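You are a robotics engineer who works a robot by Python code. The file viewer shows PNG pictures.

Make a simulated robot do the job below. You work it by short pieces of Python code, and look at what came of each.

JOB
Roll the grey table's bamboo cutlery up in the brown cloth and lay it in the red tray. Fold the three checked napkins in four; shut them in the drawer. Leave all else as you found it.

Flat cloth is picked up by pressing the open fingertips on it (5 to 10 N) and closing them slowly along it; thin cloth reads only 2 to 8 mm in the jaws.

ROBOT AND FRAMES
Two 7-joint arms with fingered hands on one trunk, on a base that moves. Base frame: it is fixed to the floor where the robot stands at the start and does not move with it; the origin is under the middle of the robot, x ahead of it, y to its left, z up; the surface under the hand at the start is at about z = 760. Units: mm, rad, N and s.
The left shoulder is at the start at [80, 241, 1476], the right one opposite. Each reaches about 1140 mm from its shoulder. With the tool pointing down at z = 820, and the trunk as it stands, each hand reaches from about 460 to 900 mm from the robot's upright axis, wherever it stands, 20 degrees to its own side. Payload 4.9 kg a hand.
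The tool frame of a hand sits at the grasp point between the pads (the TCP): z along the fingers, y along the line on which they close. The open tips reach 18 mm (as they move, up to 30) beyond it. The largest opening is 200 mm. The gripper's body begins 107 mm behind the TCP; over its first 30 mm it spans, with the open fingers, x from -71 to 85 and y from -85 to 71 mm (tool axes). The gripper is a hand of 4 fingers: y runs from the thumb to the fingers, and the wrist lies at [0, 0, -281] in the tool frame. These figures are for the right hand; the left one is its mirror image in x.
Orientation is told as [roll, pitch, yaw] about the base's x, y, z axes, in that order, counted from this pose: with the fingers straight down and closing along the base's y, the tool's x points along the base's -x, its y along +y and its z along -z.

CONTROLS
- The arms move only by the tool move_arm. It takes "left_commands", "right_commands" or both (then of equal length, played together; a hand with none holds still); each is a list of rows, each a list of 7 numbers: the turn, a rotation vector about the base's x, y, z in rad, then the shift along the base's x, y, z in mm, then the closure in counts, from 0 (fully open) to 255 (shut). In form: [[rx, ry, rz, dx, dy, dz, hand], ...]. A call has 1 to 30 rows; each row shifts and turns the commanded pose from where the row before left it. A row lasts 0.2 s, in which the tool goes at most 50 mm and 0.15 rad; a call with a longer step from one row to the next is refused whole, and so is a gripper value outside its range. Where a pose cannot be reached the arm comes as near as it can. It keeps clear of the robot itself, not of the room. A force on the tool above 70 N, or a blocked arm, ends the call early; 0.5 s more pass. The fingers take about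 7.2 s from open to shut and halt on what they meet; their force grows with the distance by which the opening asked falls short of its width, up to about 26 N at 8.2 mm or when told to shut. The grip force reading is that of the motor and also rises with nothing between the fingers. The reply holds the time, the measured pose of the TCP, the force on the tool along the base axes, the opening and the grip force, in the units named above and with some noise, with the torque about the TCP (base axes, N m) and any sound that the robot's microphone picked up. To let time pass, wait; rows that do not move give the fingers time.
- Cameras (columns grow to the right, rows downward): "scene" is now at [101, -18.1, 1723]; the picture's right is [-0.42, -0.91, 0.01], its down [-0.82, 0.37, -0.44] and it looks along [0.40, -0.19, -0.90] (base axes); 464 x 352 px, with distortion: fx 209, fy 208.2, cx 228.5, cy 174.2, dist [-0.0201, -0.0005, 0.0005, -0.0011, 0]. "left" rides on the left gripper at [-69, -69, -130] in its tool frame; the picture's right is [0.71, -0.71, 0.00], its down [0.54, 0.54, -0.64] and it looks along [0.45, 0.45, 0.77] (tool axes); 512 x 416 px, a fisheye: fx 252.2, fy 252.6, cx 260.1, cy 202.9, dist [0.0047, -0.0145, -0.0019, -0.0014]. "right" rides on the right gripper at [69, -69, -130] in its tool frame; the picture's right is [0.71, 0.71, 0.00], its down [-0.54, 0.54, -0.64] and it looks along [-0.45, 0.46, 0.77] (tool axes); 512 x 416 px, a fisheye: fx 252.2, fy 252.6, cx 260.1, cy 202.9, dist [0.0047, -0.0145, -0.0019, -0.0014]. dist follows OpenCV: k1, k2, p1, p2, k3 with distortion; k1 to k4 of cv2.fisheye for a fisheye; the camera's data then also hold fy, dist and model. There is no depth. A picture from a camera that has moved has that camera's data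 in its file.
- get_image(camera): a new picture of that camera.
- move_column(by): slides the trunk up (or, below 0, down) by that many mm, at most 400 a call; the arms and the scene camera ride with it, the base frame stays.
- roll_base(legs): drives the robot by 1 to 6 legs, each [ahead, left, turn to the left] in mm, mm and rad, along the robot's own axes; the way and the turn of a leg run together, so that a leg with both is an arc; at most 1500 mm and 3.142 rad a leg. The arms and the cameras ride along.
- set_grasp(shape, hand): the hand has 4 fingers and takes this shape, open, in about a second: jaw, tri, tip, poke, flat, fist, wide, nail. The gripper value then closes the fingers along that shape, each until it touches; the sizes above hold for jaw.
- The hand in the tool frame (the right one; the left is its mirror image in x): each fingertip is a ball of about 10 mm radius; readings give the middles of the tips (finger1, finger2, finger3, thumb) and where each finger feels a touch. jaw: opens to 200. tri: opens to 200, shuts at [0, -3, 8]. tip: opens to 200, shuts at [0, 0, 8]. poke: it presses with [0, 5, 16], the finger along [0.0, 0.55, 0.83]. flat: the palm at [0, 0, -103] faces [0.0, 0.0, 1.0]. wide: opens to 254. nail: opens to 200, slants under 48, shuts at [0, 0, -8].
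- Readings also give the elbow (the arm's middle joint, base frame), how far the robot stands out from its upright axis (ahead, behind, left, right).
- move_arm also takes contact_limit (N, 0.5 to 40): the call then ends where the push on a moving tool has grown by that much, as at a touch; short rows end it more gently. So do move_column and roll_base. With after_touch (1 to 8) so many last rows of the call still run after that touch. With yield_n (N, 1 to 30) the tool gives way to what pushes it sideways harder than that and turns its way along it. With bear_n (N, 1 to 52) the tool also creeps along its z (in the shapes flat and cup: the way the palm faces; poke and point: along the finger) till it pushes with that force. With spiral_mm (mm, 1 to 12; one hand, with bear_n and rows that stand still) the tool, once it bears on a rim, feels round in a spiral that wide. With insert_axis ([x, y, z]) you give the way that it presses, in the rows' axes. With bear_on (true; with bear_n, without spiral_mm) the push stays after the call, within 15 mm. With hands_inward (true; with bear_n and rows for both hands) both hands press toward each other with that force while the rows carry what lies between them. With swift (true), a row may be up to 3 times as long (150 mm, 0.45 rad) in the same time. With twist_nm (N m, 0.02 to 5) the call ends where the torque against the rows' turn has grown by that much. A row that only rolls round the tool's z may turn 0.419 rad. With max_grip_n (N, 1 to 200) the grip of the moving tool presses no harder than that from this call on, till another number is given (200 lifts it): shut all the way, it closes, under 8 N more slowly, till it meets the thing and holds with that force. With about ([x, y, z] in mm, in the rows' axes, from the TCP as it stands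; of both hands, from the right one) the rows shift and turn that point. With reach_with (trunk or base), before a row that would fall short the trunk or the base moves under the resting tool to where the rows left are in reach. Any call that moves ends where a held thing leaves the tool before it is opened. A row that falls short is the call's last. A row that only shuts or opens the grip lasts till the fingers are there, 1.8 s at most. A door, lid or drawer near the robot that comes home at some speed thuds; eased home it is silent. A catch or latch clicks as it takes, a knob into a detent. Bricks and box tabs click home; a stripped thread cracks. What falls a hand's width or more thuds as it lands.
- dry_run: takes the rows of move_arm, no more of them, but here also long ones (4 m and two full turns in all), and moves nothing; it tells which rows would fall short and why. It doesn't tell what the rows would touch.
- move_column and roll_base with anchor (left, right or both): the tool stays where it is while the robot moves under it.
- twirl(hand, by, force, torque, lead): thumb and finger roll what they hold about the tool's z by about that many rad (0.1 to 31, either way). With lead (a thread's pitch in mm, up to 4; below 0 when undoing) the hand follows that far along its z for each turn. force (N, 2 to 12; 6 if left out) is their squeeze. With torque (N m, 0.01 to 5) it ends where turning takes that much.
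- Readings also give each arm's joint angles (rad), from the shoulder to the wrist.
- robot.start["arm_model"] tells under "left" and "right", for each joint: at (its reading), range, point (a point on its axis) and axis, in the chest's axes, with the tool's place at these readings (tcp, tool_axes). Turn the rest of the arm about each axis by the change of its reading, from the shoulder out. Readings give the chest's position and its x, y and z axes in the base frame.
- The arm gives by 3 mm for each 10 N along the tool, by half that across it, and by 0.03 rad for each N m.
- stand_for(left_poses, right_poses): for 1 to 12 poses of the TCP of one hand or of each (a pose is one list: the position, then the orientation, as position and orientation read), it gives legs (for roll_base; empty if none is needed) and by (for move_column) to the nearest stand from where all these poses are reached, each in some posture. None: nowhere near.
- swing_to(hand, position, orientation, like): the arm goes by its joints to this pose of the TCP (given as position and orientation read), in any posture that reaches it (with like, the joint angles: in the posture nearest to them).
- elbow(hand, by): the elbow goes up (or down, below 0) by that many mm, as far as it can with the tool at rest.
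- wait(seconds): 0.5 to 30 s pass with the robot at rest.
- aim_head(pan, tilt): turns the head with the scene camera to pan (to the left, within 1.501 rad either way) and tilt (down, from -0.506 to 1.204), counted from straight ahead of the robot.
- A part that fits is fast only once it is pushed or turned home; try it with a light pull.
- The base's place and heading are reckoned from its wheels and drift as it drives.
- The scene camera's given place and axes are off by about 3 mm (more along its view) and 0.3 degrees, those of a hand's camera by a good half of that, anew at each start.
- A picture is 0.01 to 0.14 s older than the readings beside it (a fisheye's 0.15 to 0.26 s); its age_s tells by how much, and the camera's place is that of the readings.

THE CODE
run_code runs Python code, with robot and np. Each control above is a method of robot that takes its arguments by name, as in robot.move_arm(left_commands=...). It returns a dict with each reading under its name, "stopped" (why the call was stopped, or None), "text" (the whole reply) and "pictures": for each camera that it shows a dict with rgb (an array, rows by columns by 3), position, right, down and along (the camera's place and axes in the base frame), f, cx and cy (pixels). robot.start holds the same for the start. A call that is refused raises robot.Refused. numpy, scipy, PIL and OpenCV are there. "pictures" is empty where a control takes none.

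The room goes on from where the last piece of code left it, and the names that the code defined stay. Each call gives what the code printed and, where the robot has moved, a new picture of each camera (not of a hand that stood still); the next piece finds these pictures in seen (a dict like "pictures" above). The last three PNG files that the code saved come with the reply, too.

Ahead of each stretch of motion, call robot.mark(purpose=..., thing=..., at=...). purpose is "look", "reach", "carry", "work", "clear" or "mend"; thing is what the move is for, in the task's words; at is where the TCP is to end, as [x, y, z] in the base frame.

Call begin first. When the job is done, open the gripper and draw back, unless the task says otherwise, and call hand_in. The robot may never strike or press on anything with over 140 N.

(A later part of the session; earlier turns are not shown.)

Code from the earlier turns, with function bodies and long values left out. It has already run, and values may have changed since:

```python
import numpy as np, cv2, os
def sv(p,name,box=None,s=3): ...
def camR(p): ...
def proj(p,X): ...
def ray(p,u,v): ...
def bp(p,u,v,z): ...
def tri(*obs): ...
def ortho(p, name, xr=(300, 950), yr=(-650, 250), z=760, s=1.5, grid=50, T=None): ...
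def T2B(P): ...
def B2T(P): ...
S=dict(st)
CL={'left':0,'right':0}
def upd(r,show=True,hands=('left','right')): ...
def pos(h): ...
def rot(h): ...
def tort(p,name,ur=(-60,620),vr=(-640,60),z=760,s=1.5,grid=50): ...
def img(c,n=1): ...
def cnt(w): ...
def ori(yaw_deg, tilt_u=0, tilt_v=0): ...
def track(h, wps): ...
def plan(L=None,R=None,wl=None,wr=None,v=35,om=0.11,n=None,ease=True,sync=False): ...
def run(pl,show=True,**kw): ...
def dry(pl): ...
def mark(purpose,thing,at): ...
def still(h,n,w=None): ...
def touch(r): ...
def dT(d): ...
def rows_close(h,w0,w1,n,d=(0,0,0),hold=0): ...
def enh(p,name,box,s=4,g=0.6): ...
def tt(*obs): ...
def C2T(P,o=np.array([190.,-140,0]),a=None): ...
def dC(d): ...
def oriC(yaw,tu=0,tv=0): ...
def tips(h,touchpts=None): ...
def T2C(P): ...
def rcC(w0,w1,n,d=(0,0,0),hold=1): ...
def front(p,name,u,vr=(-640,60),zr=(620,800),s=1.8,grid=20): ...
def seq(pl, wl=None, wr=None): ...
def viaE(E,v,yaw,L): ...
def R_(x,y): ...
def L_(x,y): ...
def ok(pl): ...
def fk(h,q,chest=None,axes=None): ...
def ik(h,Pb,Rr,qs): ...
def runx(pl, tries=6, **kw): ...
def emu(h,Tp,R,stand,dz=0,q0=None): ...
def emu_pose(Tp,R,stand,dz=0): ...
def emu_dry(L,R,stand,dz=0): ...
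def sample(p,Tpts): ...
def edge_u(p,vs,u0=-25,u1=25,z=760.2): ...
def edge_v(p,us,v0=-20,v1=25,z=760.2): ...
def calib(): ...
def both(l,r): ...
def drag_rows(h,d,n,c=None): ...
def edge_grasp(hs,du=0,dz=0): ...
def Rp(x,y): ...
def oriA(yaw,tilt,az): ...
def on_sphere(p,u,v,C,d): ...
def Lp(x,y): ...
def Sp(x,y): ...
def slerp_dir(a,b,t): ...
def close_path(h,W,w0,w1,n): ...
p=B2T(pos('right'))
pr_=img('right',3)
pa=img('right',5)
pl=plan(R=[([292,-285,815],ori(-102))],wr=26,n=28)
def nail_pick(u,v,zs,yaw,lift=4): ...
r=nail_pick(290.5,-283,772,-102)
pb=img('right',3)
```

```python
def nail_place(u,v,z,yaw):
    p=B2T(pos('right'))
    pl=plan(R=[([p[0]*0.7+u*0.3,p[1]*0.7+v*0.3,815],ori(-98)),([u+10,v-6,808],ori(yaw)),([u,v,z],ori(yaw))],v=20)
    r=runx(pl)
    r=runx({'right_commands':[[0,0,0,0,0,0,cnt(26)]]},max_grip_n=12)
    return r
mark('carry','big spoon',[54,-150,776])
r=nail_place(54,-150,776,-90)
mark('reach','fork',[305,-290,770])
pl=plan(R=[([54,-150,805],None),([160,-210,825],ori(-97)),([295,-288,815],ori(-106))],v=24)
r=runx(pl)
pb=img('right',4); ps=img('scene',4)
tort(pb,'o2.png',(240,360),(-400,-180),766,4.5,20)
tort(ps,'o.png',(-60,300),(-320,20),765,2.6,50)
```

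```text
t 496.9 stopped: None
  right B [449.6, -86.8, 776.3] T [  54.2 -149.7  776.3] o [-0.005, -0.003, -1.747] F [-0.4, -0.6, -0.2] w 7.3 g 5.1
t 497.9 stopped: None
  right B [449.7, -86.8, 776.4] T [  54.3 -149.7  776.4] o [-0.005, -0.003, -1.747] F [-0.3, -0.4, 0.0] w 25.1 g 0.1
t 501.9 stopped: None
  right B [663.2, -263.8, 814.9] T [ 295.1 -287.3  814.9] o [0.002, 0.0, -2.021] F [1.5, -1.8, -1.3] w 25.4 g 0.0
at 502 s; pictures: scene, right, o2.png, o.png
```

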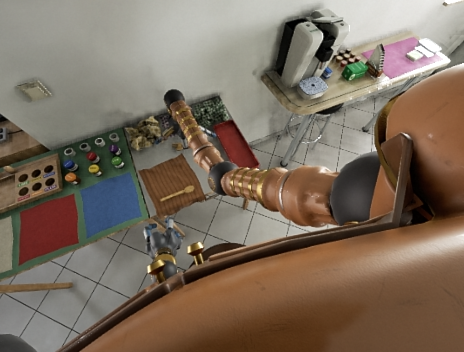

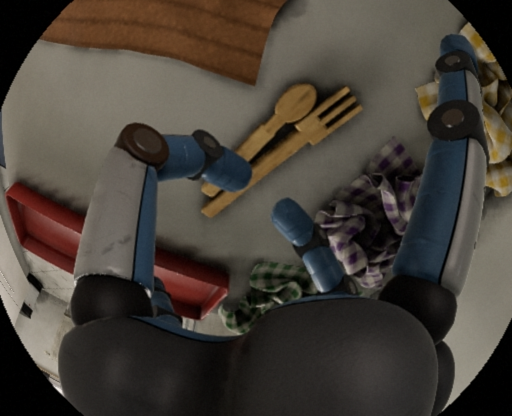

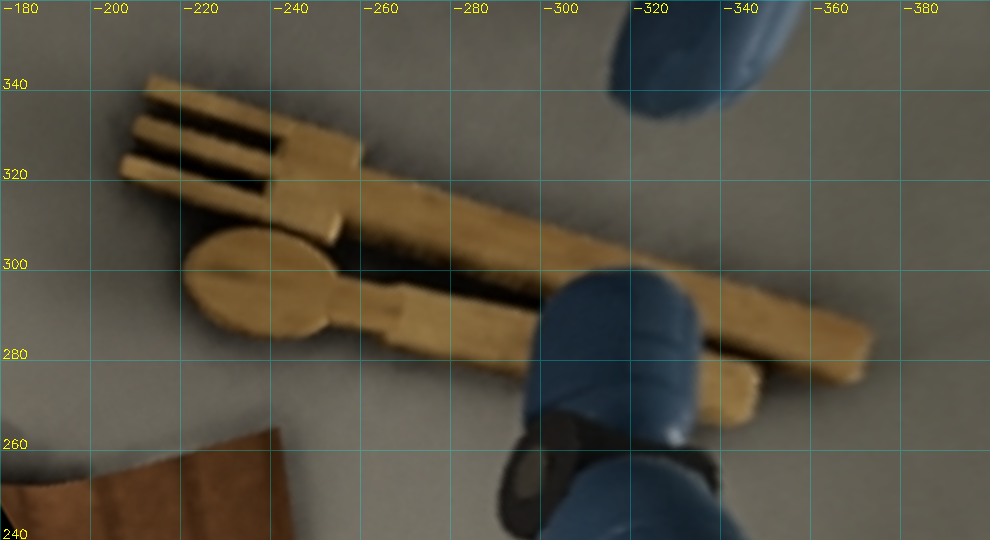

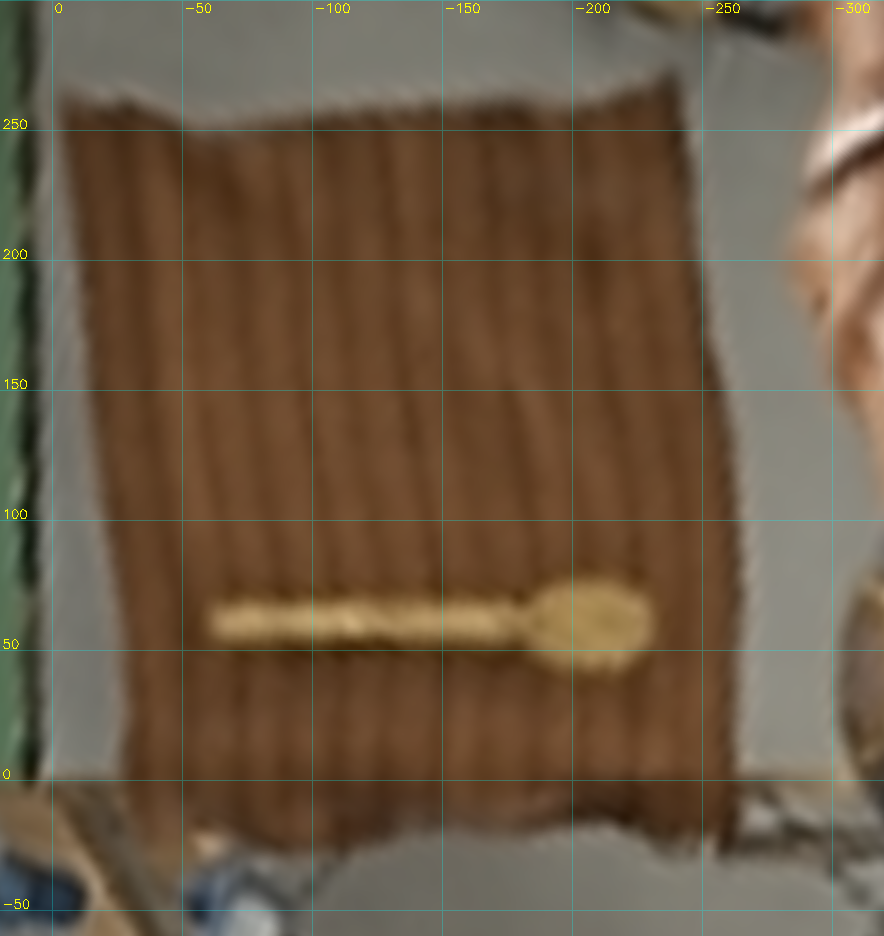

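```python
mark('reach','fork and small spoon',[298,-287,765])
r=runx(plan(R=[([298,-287,790],ori(-104))],wr=45,n=5))
print(S['right_fingertips'])
r=runx(plan(R=[([298,-287,771],ori(-104))],v=10))
r=runx(still('right',3),bear_n=3)
print(S['right_fingertips'],r.get('right_touch'))
r=runx({'right_commands':[[0,0,0,0,0,0,255]]*2},max_grip_n=5,bear_n=3)
print(S['right_fingertips'],r.get('right_touch'))
pb=img('right',2); enh(pb,'r0.png',(130,40,400,270),4,0.6)
```

```text
t 503.3 stopped: None
  right B [665.4, -264.4, 789.0] T [ 297.3 -287.5  789. ] o [-0.002, -0.002, -1.988] F [2.3, -2.5, 0.7] w 46.2 g 0.1
[[145.5, -0.3, -13.2], [-0.5, 32.3, -8.6], [-145.7, 0.2, -12.4], [-0.1, -31.7, -8.2]]
t 504.4 stopped: None
  right B [666.3, -263.8, 771.7] T [ 298.1 -286.8  771.7] o [0.005, 0.003, -1.988] F [1.6, -1.9, 0.2] w 46.2 g 0.1
t 505.4 stopped: None
  right B [667.0, -264.4, 767.9] T [ 298.9 -287.2  767.9] o [0.005, 0.003, -1.988] F [1.4, -1.6, -0.3] w 46.2 g 0.2
[[145.5, -0.3, -13.2], [-0.5, 32.3, -8.6], [-145.7, 0.2, -12.4], [-0.1, -31.7, -8.2]] None
t 510.8 stopped: None
  right B [667.0, -264.0, 770.6] T [ 298.8 -286.8  770.6] o [0.007, 0.002, -1.988] F [1.5, -1.9, 2.8] w 25.7 g 5.3
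[[122.0, -0.3, 2.2], [0.0, 22.1, -6.6], [-123.6, -0.5, 2.1], [0.0, -24.2, -7.6]] [[122.9, 0.4, 11.0], [5.3, 16.6, 1.4], [-124.0, -0.3, 10.3], [5.2, -17.9, 0.9]]
at 512 s; pictures: scene, right, r0.png
```

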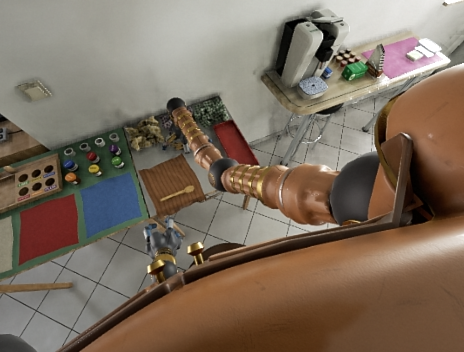

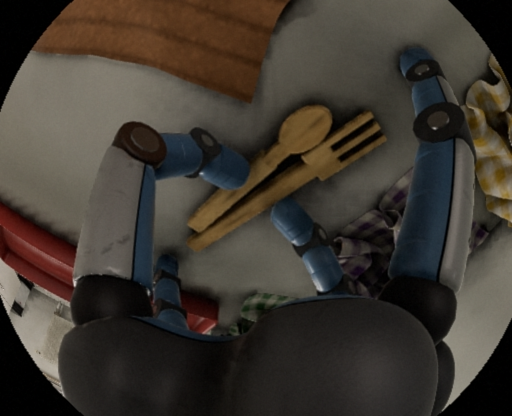

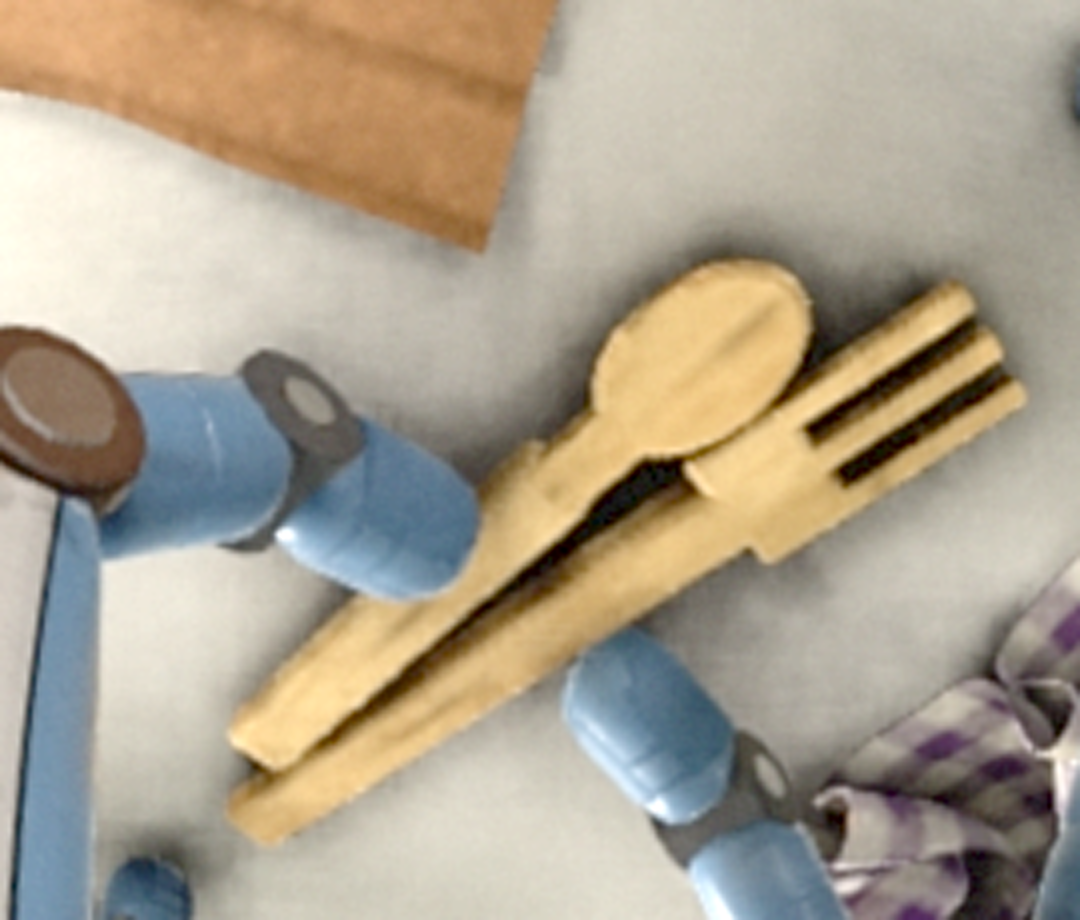

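```python
mark('carry','fork and small spoon',[298,-287,795])
r=runx({'right_commands':[[0,0,0,0,0,6,255]]*4})
print(S['right_fingertips'],r.get('right_touch'))
pb=img('right',2); enh(pb,'r0.png',(130,40,400,270),4,0.6)
```

```text
t 514.3 stopped: None
  right B [666.3, -264.0, 792.7] T [ 298.1 -287.   792.7] o [0.007, 0.004, -1.988] F [1.3, -2.5, -1.8] w 25.7 g 5.1
[[120.7, 0.5, 4.3], [0.0, 22.1, -6.6], [-121.4, 0.5, 4.5], [0.2, -24.1, -6.8]] [None, [6.1, 16.1, 1.6], None, [6.4, -18.5, 2.0]]
at 516 s; pictures: scene, right, r0.png
```

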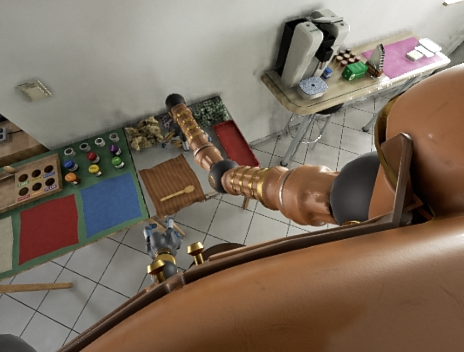

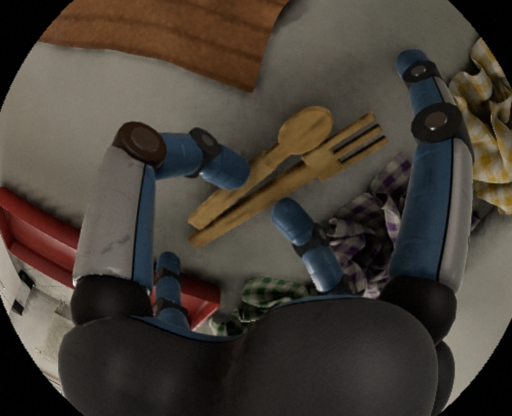

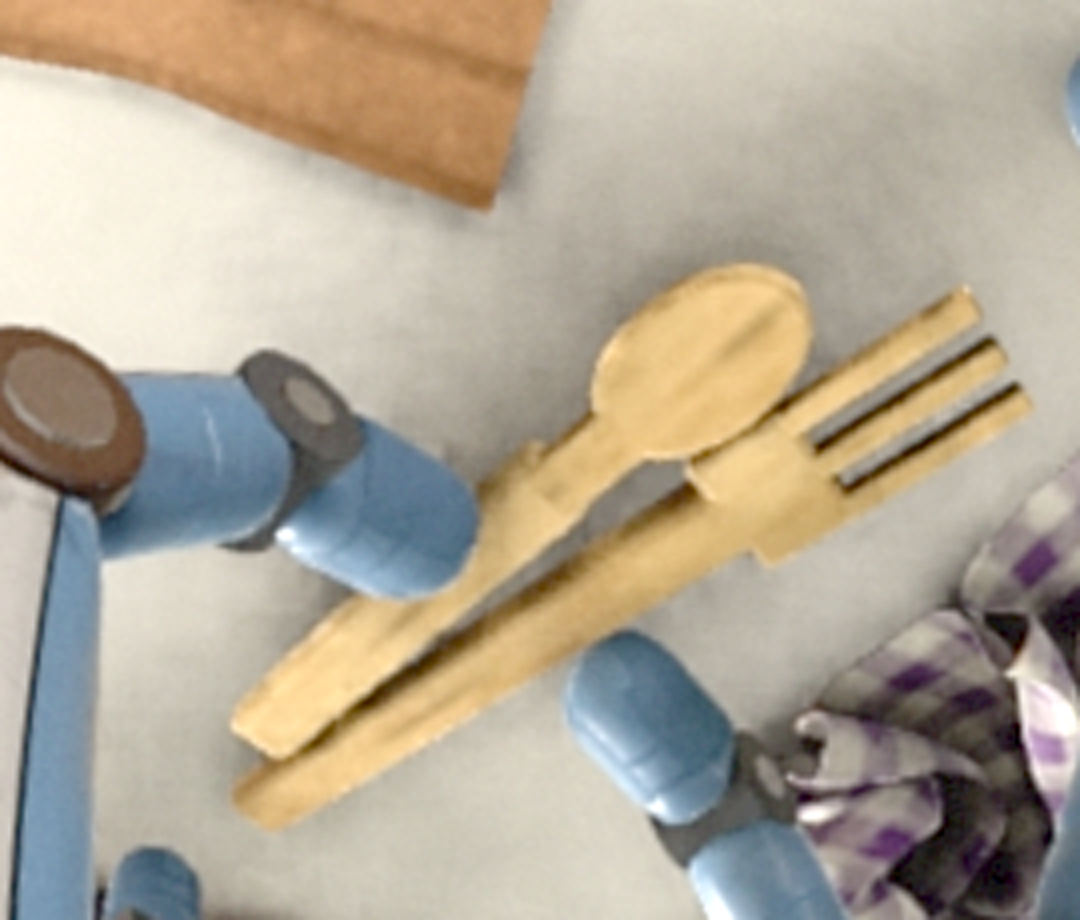

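```python
mark('carry','fork and small spoon',[64,-148,784])
pl=plan(R=[([230,-245,806],ori(-100)),([80,-154,804],ori(-90)),([64,-148,784],ori(-90))],v=16)
r=runx(pl)
print(S['right_fingertips'],r.get('right_touch'))
r=runx({'right_commands':[[0,0,0,0,0,0,cnt(42)]]},max_grip_n=12)
mark('clear','cutlery',[50,-230,860])
r=runx(plan(R=[([64,-148,812],None),([55,-215,865],ori(-70,5))],v=18))
pb=img('right',3)
tort(pb,'o2.png',(-40,140),(-290,-10),768,3.6,20)
```

```text
t 521.6 stopped: None
  right B [460.3, -86.3, 784.7] T [  64.6 -147.4  784.7] o [-0.007, 0.002, -1.745] F [2.8, -1.4, -1.8] w 25.7 g 5.1
[[120.7, 0.5, 4.3], [0.0, 22.1, -6.6], [-121.4, 0.5, 4.5], [0.2, -24.1, -6.8]] [None, [6.4, 15.2, 2.1], None, [5.6, -17.9, 2.2]]
t 523.3 stopped: None
  right B [460.2, -86.4, 784.7] T [  64.6 -147.5  784.7] o [-0.007, 0.002, -1.745] F [2.7, -1.3, -1.5] w 40.9 g 0.1
t 526.0 stopped: None
  right B [438.6, -151.5, 864.8] T [  54.5 -215.3  864.8] o [0.086, -0.031, -1.396] F [0.5, -3.1, -1.5] w 40.9 g 0.2
at 526 s; pictures: scene, right, o2.png
```

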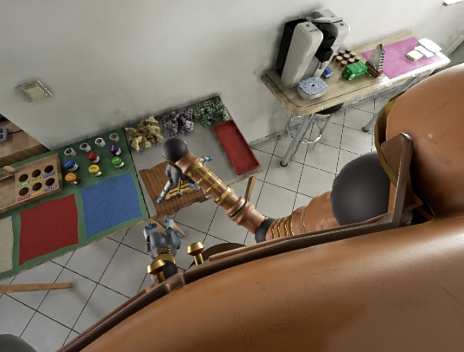

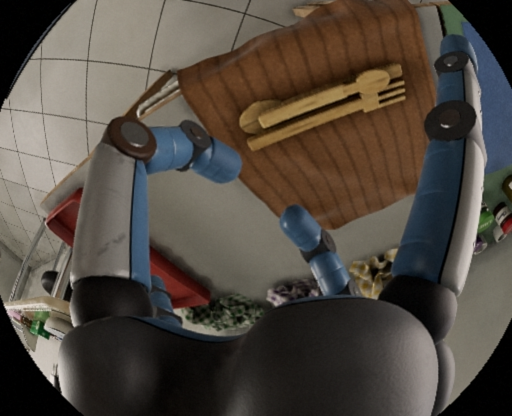

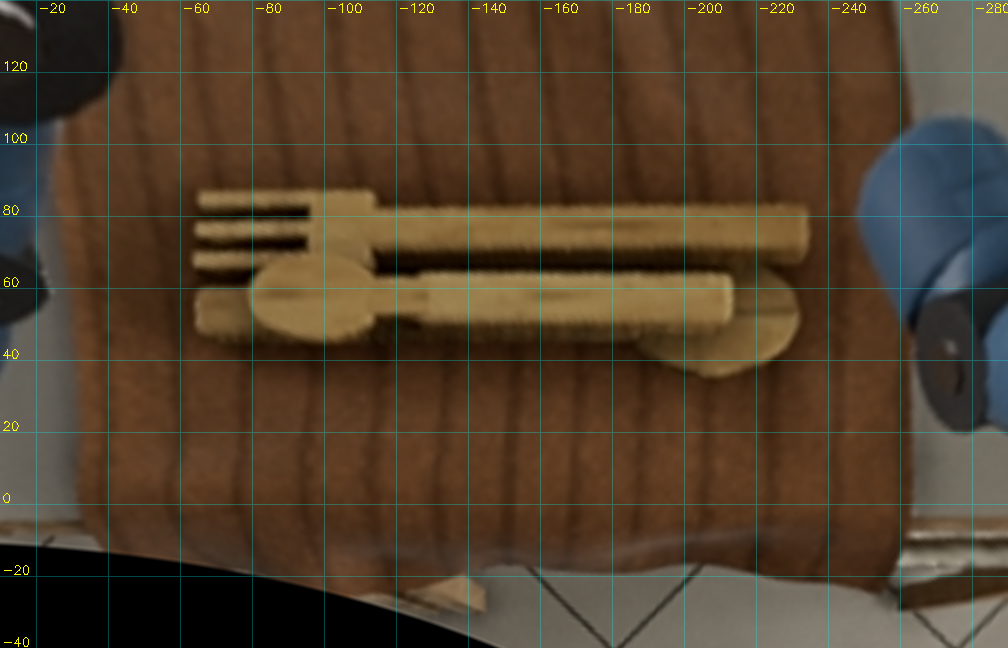

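```python
mark('reach','brown cloth near edge',[-70,-246,760])
r=robot.set_grasp(shape='jaw',hand='right'); upd(r); CL['right']=0
pl=plan(R=[([0,-275,880],ori(-52,25)),([-65,-280,840],ori(-45,48)),([-80,-262,790],ori(-45,58)),([-72,-246,758],ori(-45,58))],
        L=[([-90,-40,790],ori(-135,46)),([-88,-42,785],ori(-135,50)),([-80,-47,770],ori(-135,55)),([-72,-50,758],ori(-135,58))],wl=82,wr=82,n=22,sync=True)
if ok(pl): r=runx(pl)
pr_=img('right',4); pl_=img('left',4); ps=img('scene',4)
front(pr_,'f.png',-20,(-320,20),(690,830),3,20)
front(pl_,'f2.png',-20,(-320,20),(690,830),3,20)
tort(ps,'o.png',(-80,140),(-320,20),740,3,50)
```

```text
t 526.9 stopped: None
  left B [326.8, 45.3, 789.7] T [-89.5 -40.7 789.7] o [0.606, 0.524, -2.367] F [1.9, -1.8, -2.8] w 54.5 g 0.1
  right B [438.6, -151.4, 864.8] T [  54.5 -215.2  864.8] o [0.084, -0.031, -1.398] F [0.6, -3.1, -1.5] w 190.1 g 0.0
dry: 22 every row is in reach
left fingertips at the last pose, as now bent (base frame): [[331.0, 7.0, 731.0], [359.0, 3.0, 776.0], [367.0, 55.0, 776.0], [340.0, 60.0, 731.0]]
right fingertips at the last pose, as now bent (base frame): [[288.0, -77.0, 687.0], [370.0, -92.0, 818.0], [343.0, -245.0, 819.0], [262.0, -231.0, 687.0]]
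t 532.7 stopped: None
  left B [342.5, 33.2, 758.5] T [-72.  -49.9 758.5] o [0.841, 0.639, -2.232] F [2.2, -2.4, -1.6] w 80.9 g 0.1
  right B [308.6, -160.4, 757.7] T [ -72.  -246.5  757.7] o [0.843, -0.646, -1.253] F [0.7, -0.4, -2.4] w 82.8 g 0.1
at 533 s; pictures: scene, right, left, f.png, f2.png, o.png
```

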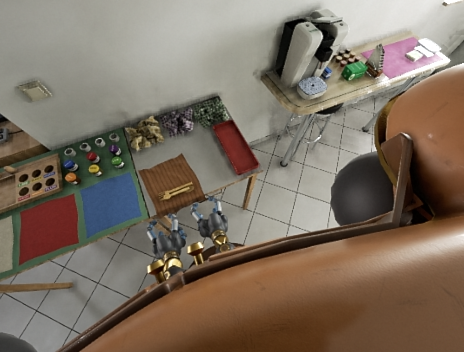

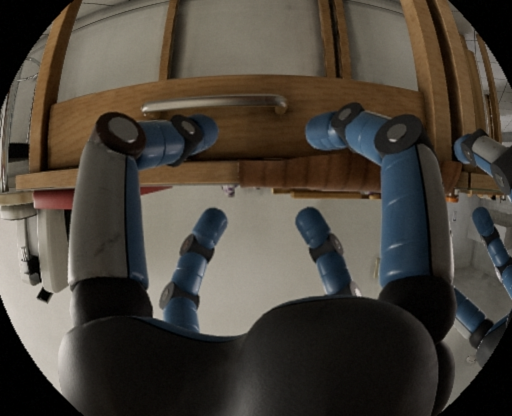

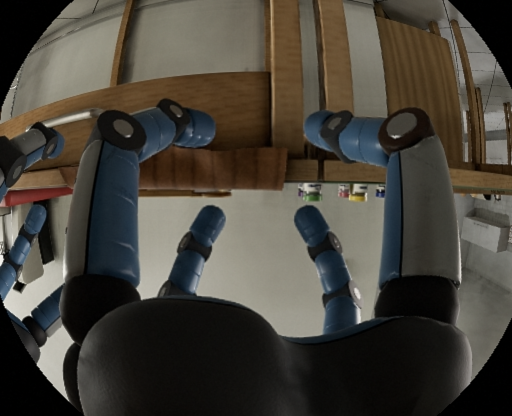

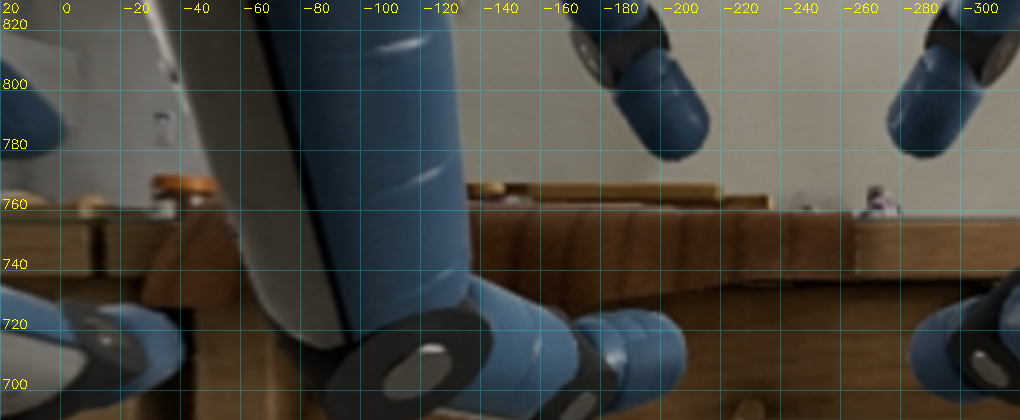

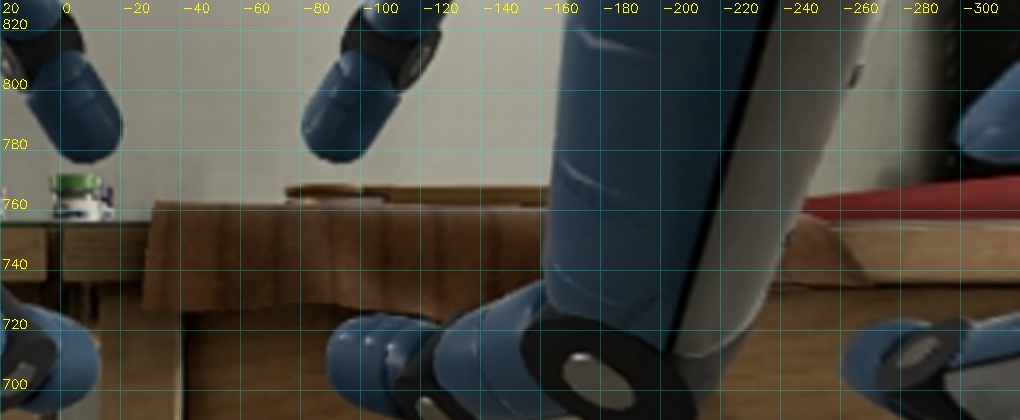

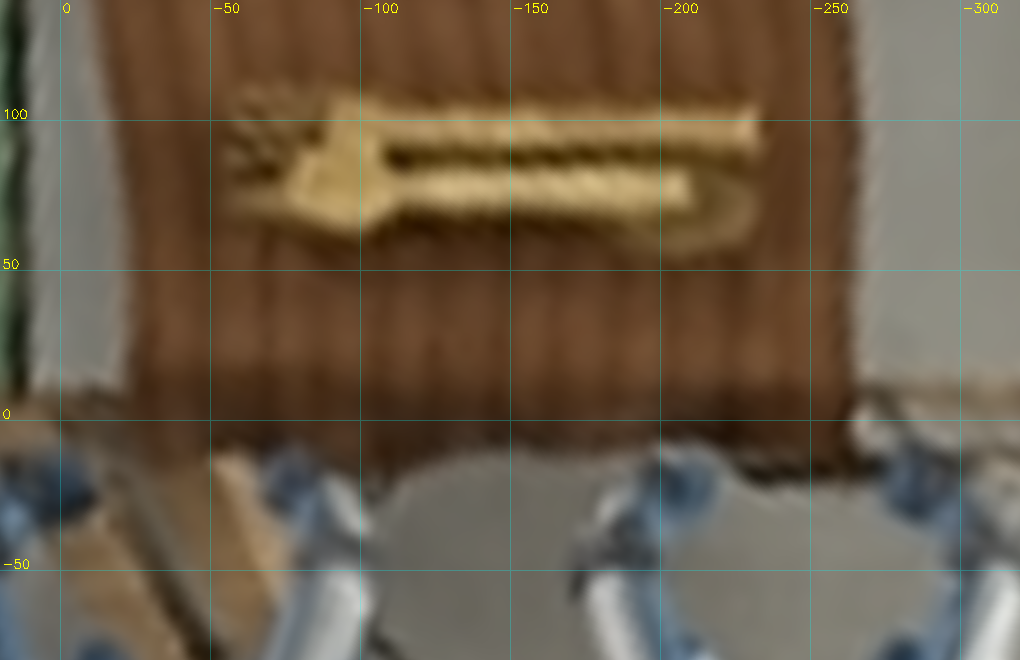

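```python
def close_path2(L,R,w0,w1,n):
    pl=plan(L=L,R=R,n=n,ease=False)
    for k,rows in pl.items():
        for i,row in enumerate(rows):
            w=w0+(w1-w0)*(i+1)/len(rows); row[-1]=cnt(w) if w>0.5 else 255
    return pl
vl,vr=-49,-246
r=runx(plan(L=[([-45,vl,751],None),([2,vl,751],None)],R=[([-45,vr,752],None),([1,vr,753],None)],wl=92,wr=90,v=16))
r=runx(close_path2([([-7,vl,767],None),([-28,vl,781],None)],[([-7,vr,768],None),([-21,vr,782],None)],91,30,12),max_grip_n=12)
r=runx(close_path2([([-31,vl,778],None)],[([-23,vr,779],None)],30,0,6),max_grip_n=12)
pr_=img('right',3); pl_=img('left',3); ps=img('scene',4)
enh(pr_,'r.png',(130,90,400,270),4,0.6)
enh(pl_,'l.png',(120,90,390,270),4,0.6)
```

```text
t 534.6 stopped: None
  left B [416.2, 20.7, 750.4] T [  2.8 -49.6 750.4] o [0.841, 0.639, -2.232] F [1.3, -0.1, -2.5] w 90.4 g 0.1
  right B [380.7, -172.2, 752.9] T [   1.  -245.7  752.9] o [0.843, -0.646, -1.251] F [0.9, -0.4, -1.9] w 90.4 g 0.1
t 537.4 stopped: None
  left B [386.2, 27.0, 781.0] T [-27.9 -48.5 781. ] o [0.841, 0.639, -2.234] F [0.9, -0.9, -1.1] w 34.0 g 11.8
  right B [358.9, -169.0, 781.7] T [ -21.  -246.3  781.7] o [0.843, -0.646, -1.251] F [2.1, -0.5, -1.1] w 32.7 g 10.0
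t 540.4 stopped: None
  left B [383.6, 26.9, 778.5] T [-30.4 -49.1 778.5] o [0.841, 0.639, -2.232] F [1.1, -0.9, -1.0] w 24.1 g 12.5
  right B [357.4, -168.1, 779.6] T [ -22.6 -245.7  779.6] o [0.843, -0.646, -1.251] F [2.2, -0.6, -0.8] w 16.2 g 12.4
at 540 s; pictures: scene, right, left, r.png, l.png
```

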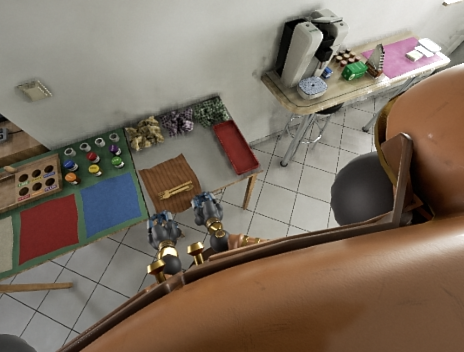

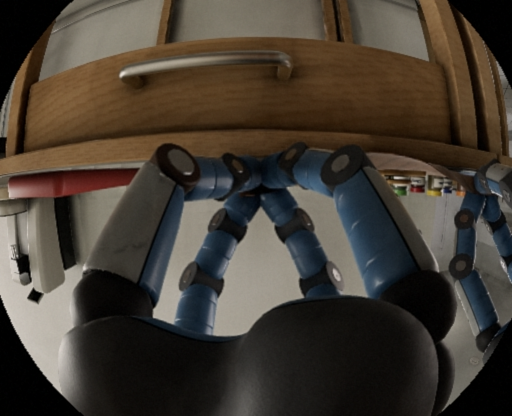

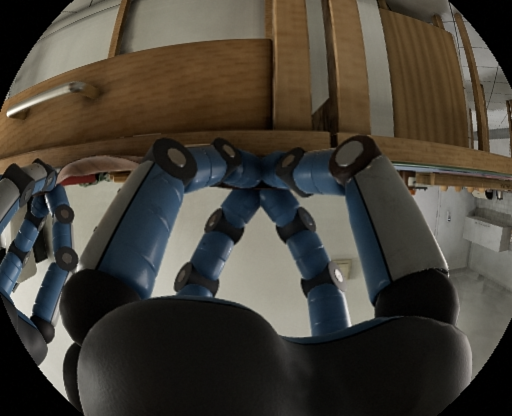

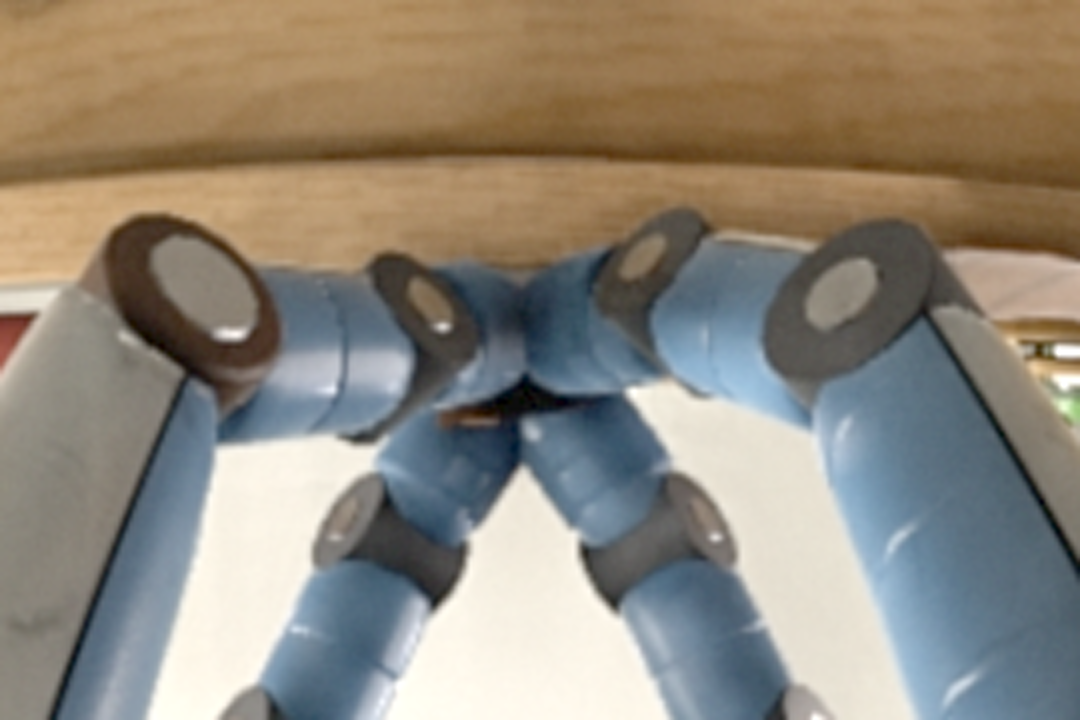

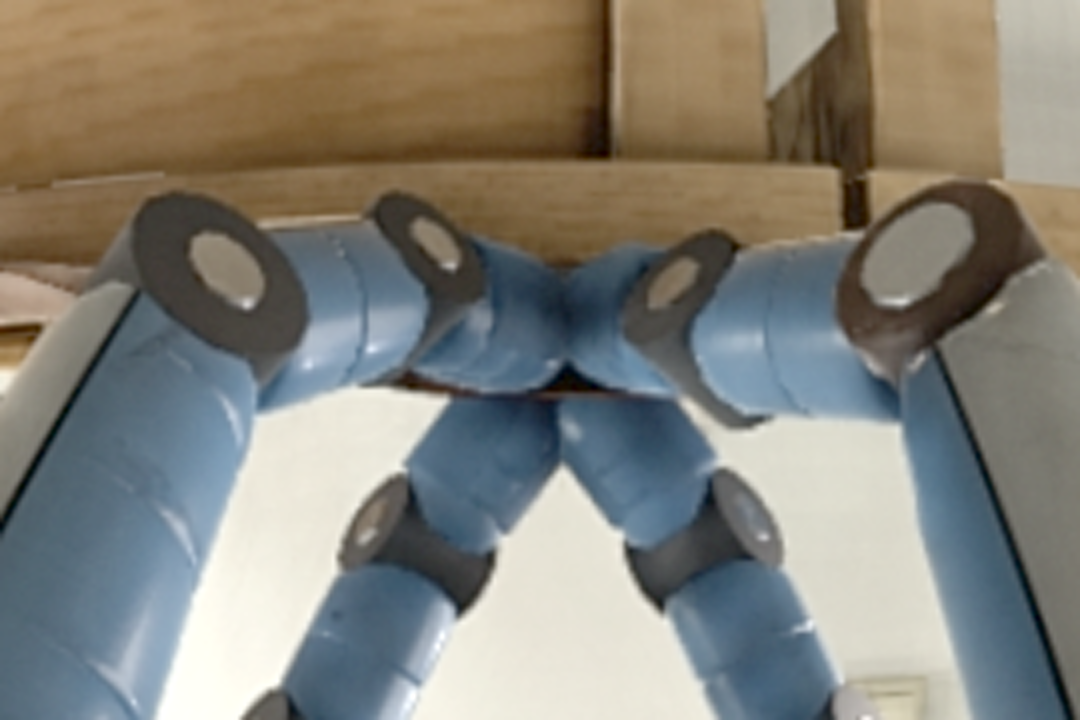

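```python
def foldpath(E,v0,v1,yaw):
    W=[]
    for i,(u,z,t) in enumerate(E):
        a=np.radians(t); v=v0+(v1-v0)*min(1,(i+1)/2)
        W.append(([u-8*np.sin(a),v,z+8*np.cos(a)],ori(yaw,t)))
    return W
ER=[(-12,796,50),(11,818,38),(42,826,22),(68,820,8),(84,804,-5),(90,790,-12)]
EL=[(-17,798,50),(8,821,38),(42,830,22),(69,823,8),(86,805,-5),(92,790,-12)]
pl=plan(L=foldpath(EL,-49,-50,-135),R=foldpath(ER,-246,-245,-45),v=11,om=0.085,sync=True)
mark('work','brown cloth',[92,-245,798])
if ok(pl): r=runx(pl)
pr_=img('right',3); pl_=img('left',3); ps=img('scene',4)
enh(pr_,'r.png',(160,40,490,260),3.3,0.6)
enh(pl_,'l.png',(30,40,360,260),3.3,0.6)
tort(ps,'o.png',(-40,300),(-320,20),770,3,50)
```

```text
dry: 19 every row is in reach
left fingertips at the last pose, as now bent (base frame): [[493.0, -1.0, 796.0], [512.0, -5.0, 792.0], [513.0, 11.0, 794.0], [496.0, 16.0, 795.0]]
right fingertips at the last pose, as now bent (base frame): [[461.0, -178.0, 795.0], [479.0, -181.0, 791.0], [477.0, -196.0, 791.0], [460.0, -194.0, 794.0]]
t 544.7 stopped: None
  left B [504.7, 4.3, 796.9] T [ 92.8 -50.5 796.9] o [-0.143, -0.145, -2.52] F [1.0, -0.5, -1.6] w 24.1 g 12.3
  right B [470.1, -186.8, 797.7] T [  91.6 -244.7  797.7] o [-0.145, 0.147, -0.976] F [1.4, -0.1, -1.8] w 16.2 g 11.6
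at 545 s; pictures: scene, right, left, r.png, l.png, o.png
```

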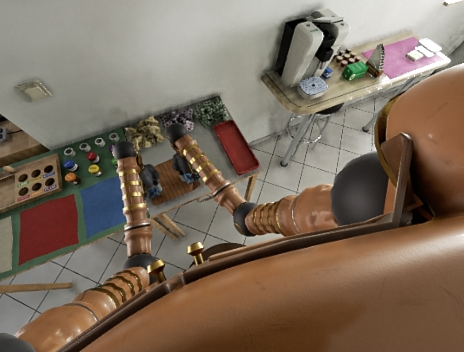

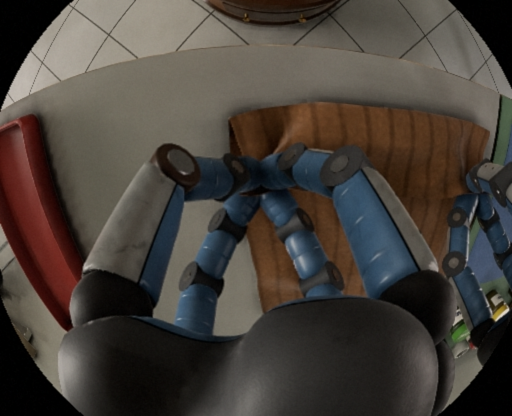

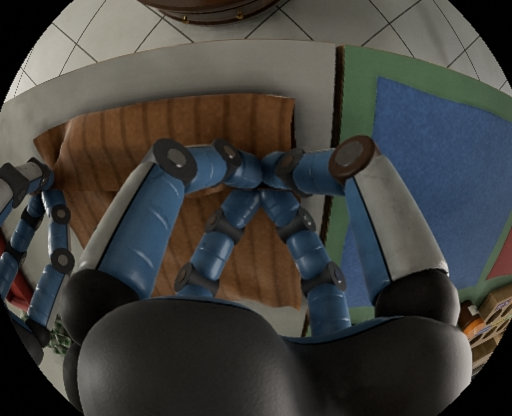

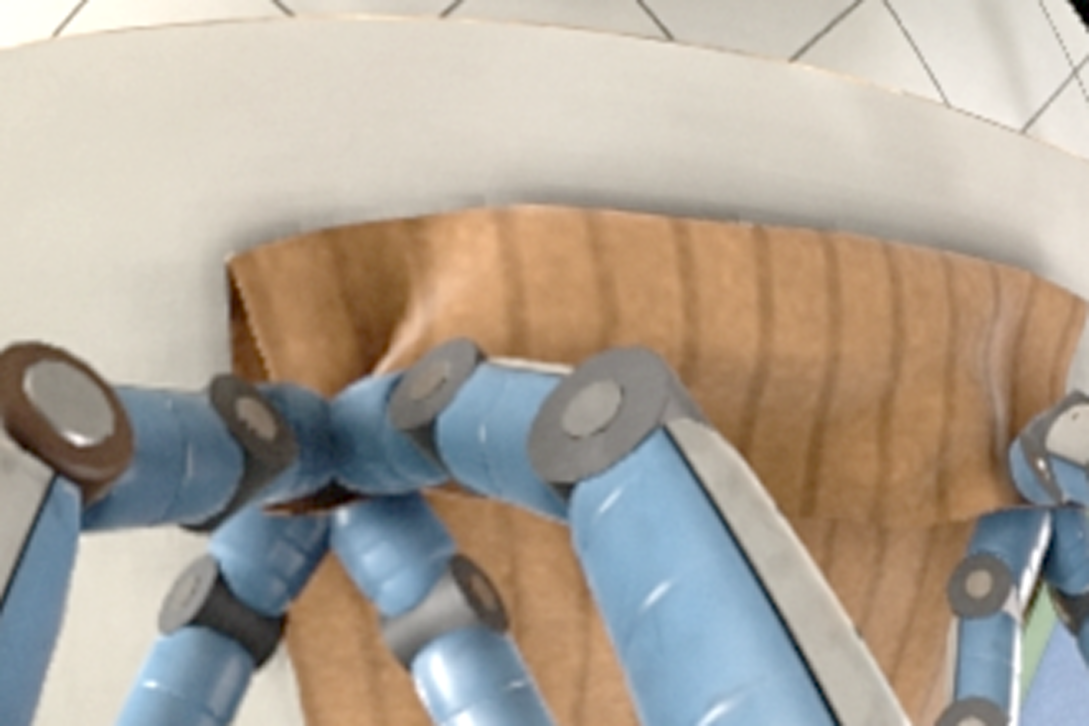

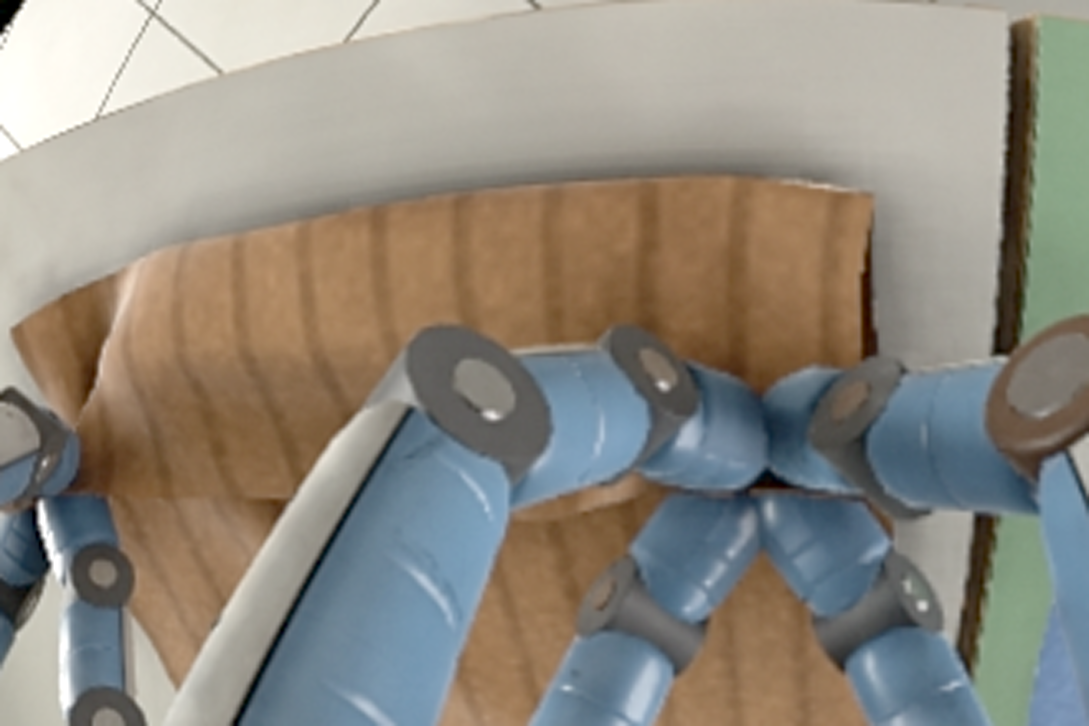

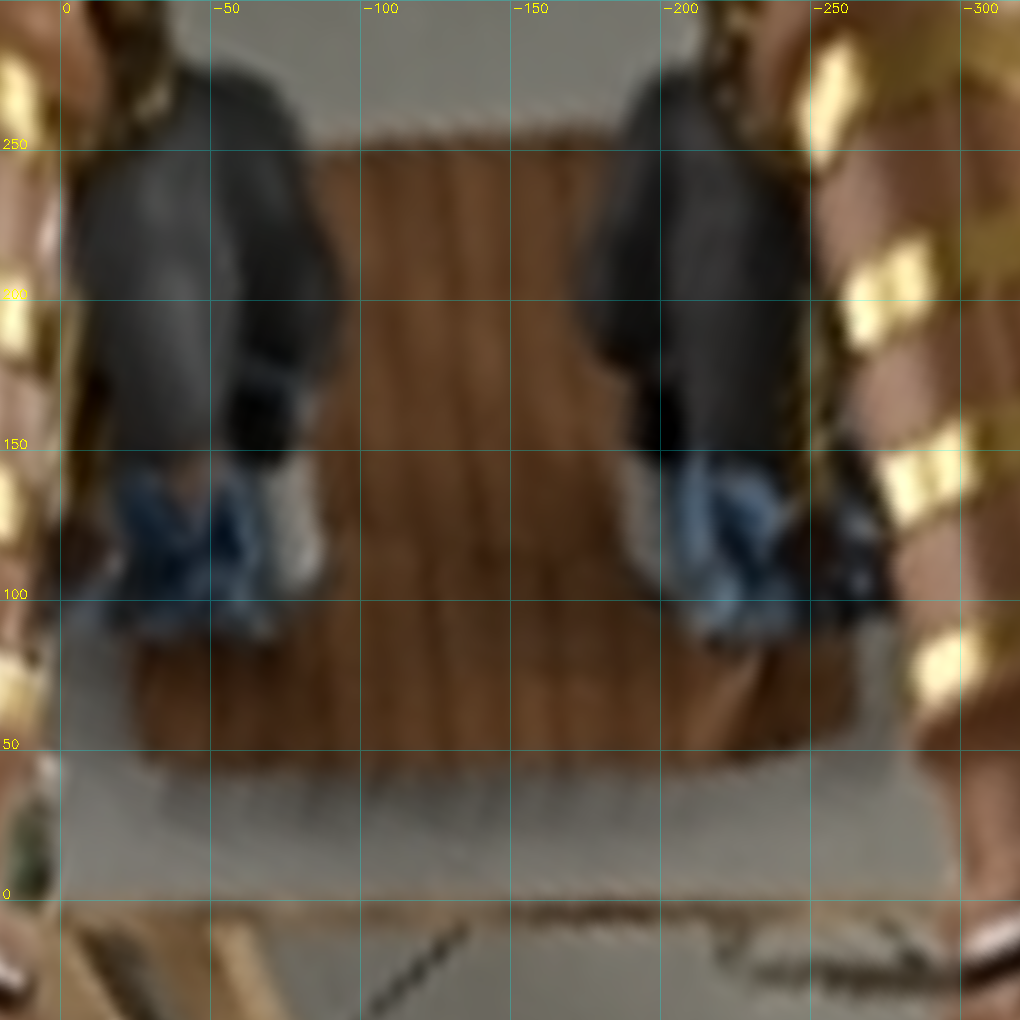

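```python
r=runx(plan(L=[([96,-50,790],None)],R=[([95,-245,790],None)],v=8))
mark('clear','brown cloth',[168,-200,860])
pl=both(rows_close('left',24,46,4,d=(6,0,6)),rows_close('right',17,46,4,d=(6,0,6)))
r=runx(pl)
pl=plan(L=[([104,-48,830],None),([40,10,880],ori(-135,10)),([-70,10,850],ori(-135,40)),([-110,0,800],ori(-135,55))],
        R=[([103,-245,830],None),([125,-235,845],ori(-45,-5)),([155,-185,850],ori(-45,0)),([168,-145,835],ori(-45,0))],wl=70,wr=70,v=18,sync=True)
n=len(pl['right_commands'])
for i,row in enumerate(pl['right_commands']): row[-1]=cnt(46 if i<3 else min(176,46+130*(i-2)/(n-3)))
if ok(pl): r=runx(pl)
pr_=img('right',3); ps=img('scene',4)
enh(pr_,'r.png',(100,0,420,260),3.3,0.6)
tort(pr_,'o.png',(0,300),(-320,20),765,3,50)
```

```text
t 545.8 stopped: None
  left B [508.2, 5.1, 790.2] T [ 96.1 -49.1 790.2] o [-0.141, -0.145, -2.52] F [0.7, 0.1, -1.2] w 24.1 g 12.1
  right B [473.2, -187.6, 789.5] T [  94.8 -244.9  789.5] o [-0.143, 0.145, -0.977] F [1.4, -0.4, -1.3] w 16.2 g 12.1
t 547.0 stopped: None
  left B [513.9, 3.0, 796.3] T [102.1 -50.2 796.3] o [-0.141, -0.145, -2.52] F [1.3, 0.2, -1.1] w 46.2 g 0.1
  right B [479.6, -188.9, 795.9] T [ 101.3 -245.1  795.9] o [-0.145, 0.145, -0.977] F [1.3, -1.5, -1.2] w 44.9 g 0.0
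dry: 20 every row is in reach
left fingertips at the last pose, as now bent (base frame): [[303.0, 68.0, 776.0], [329.0, 64.0, 814.0], [337.0, 109.0, 815.0], [311.0, 114.0, 776.0]]
right fingertips at the last pose, as now bent (base frame): [[544.0, -76.0, 827.0], [588.0, -83.0, 827.0], [581.0, -128.0, 827.0], [535.0, -121.0, 827.0]]
t 551.6 stopped: None
  left B [313.6, 89.1, 800.0] T [-1.101e+02  2.000e-01  8.000e+02] o [0.787, 0.613, -2.264] F [3.5, -0.9, -1.2] w 70.0 g 0.1
  right B [562.5, -101.6, 834.6] T [ 167.9 -144.9  834.6] o [-0.007, 0.004, -0.957] F [0.8, -0.8, -1.2] w 165.0 g 0.1
at 552 s; pictures: scene, right, left, r.png, o.png
```

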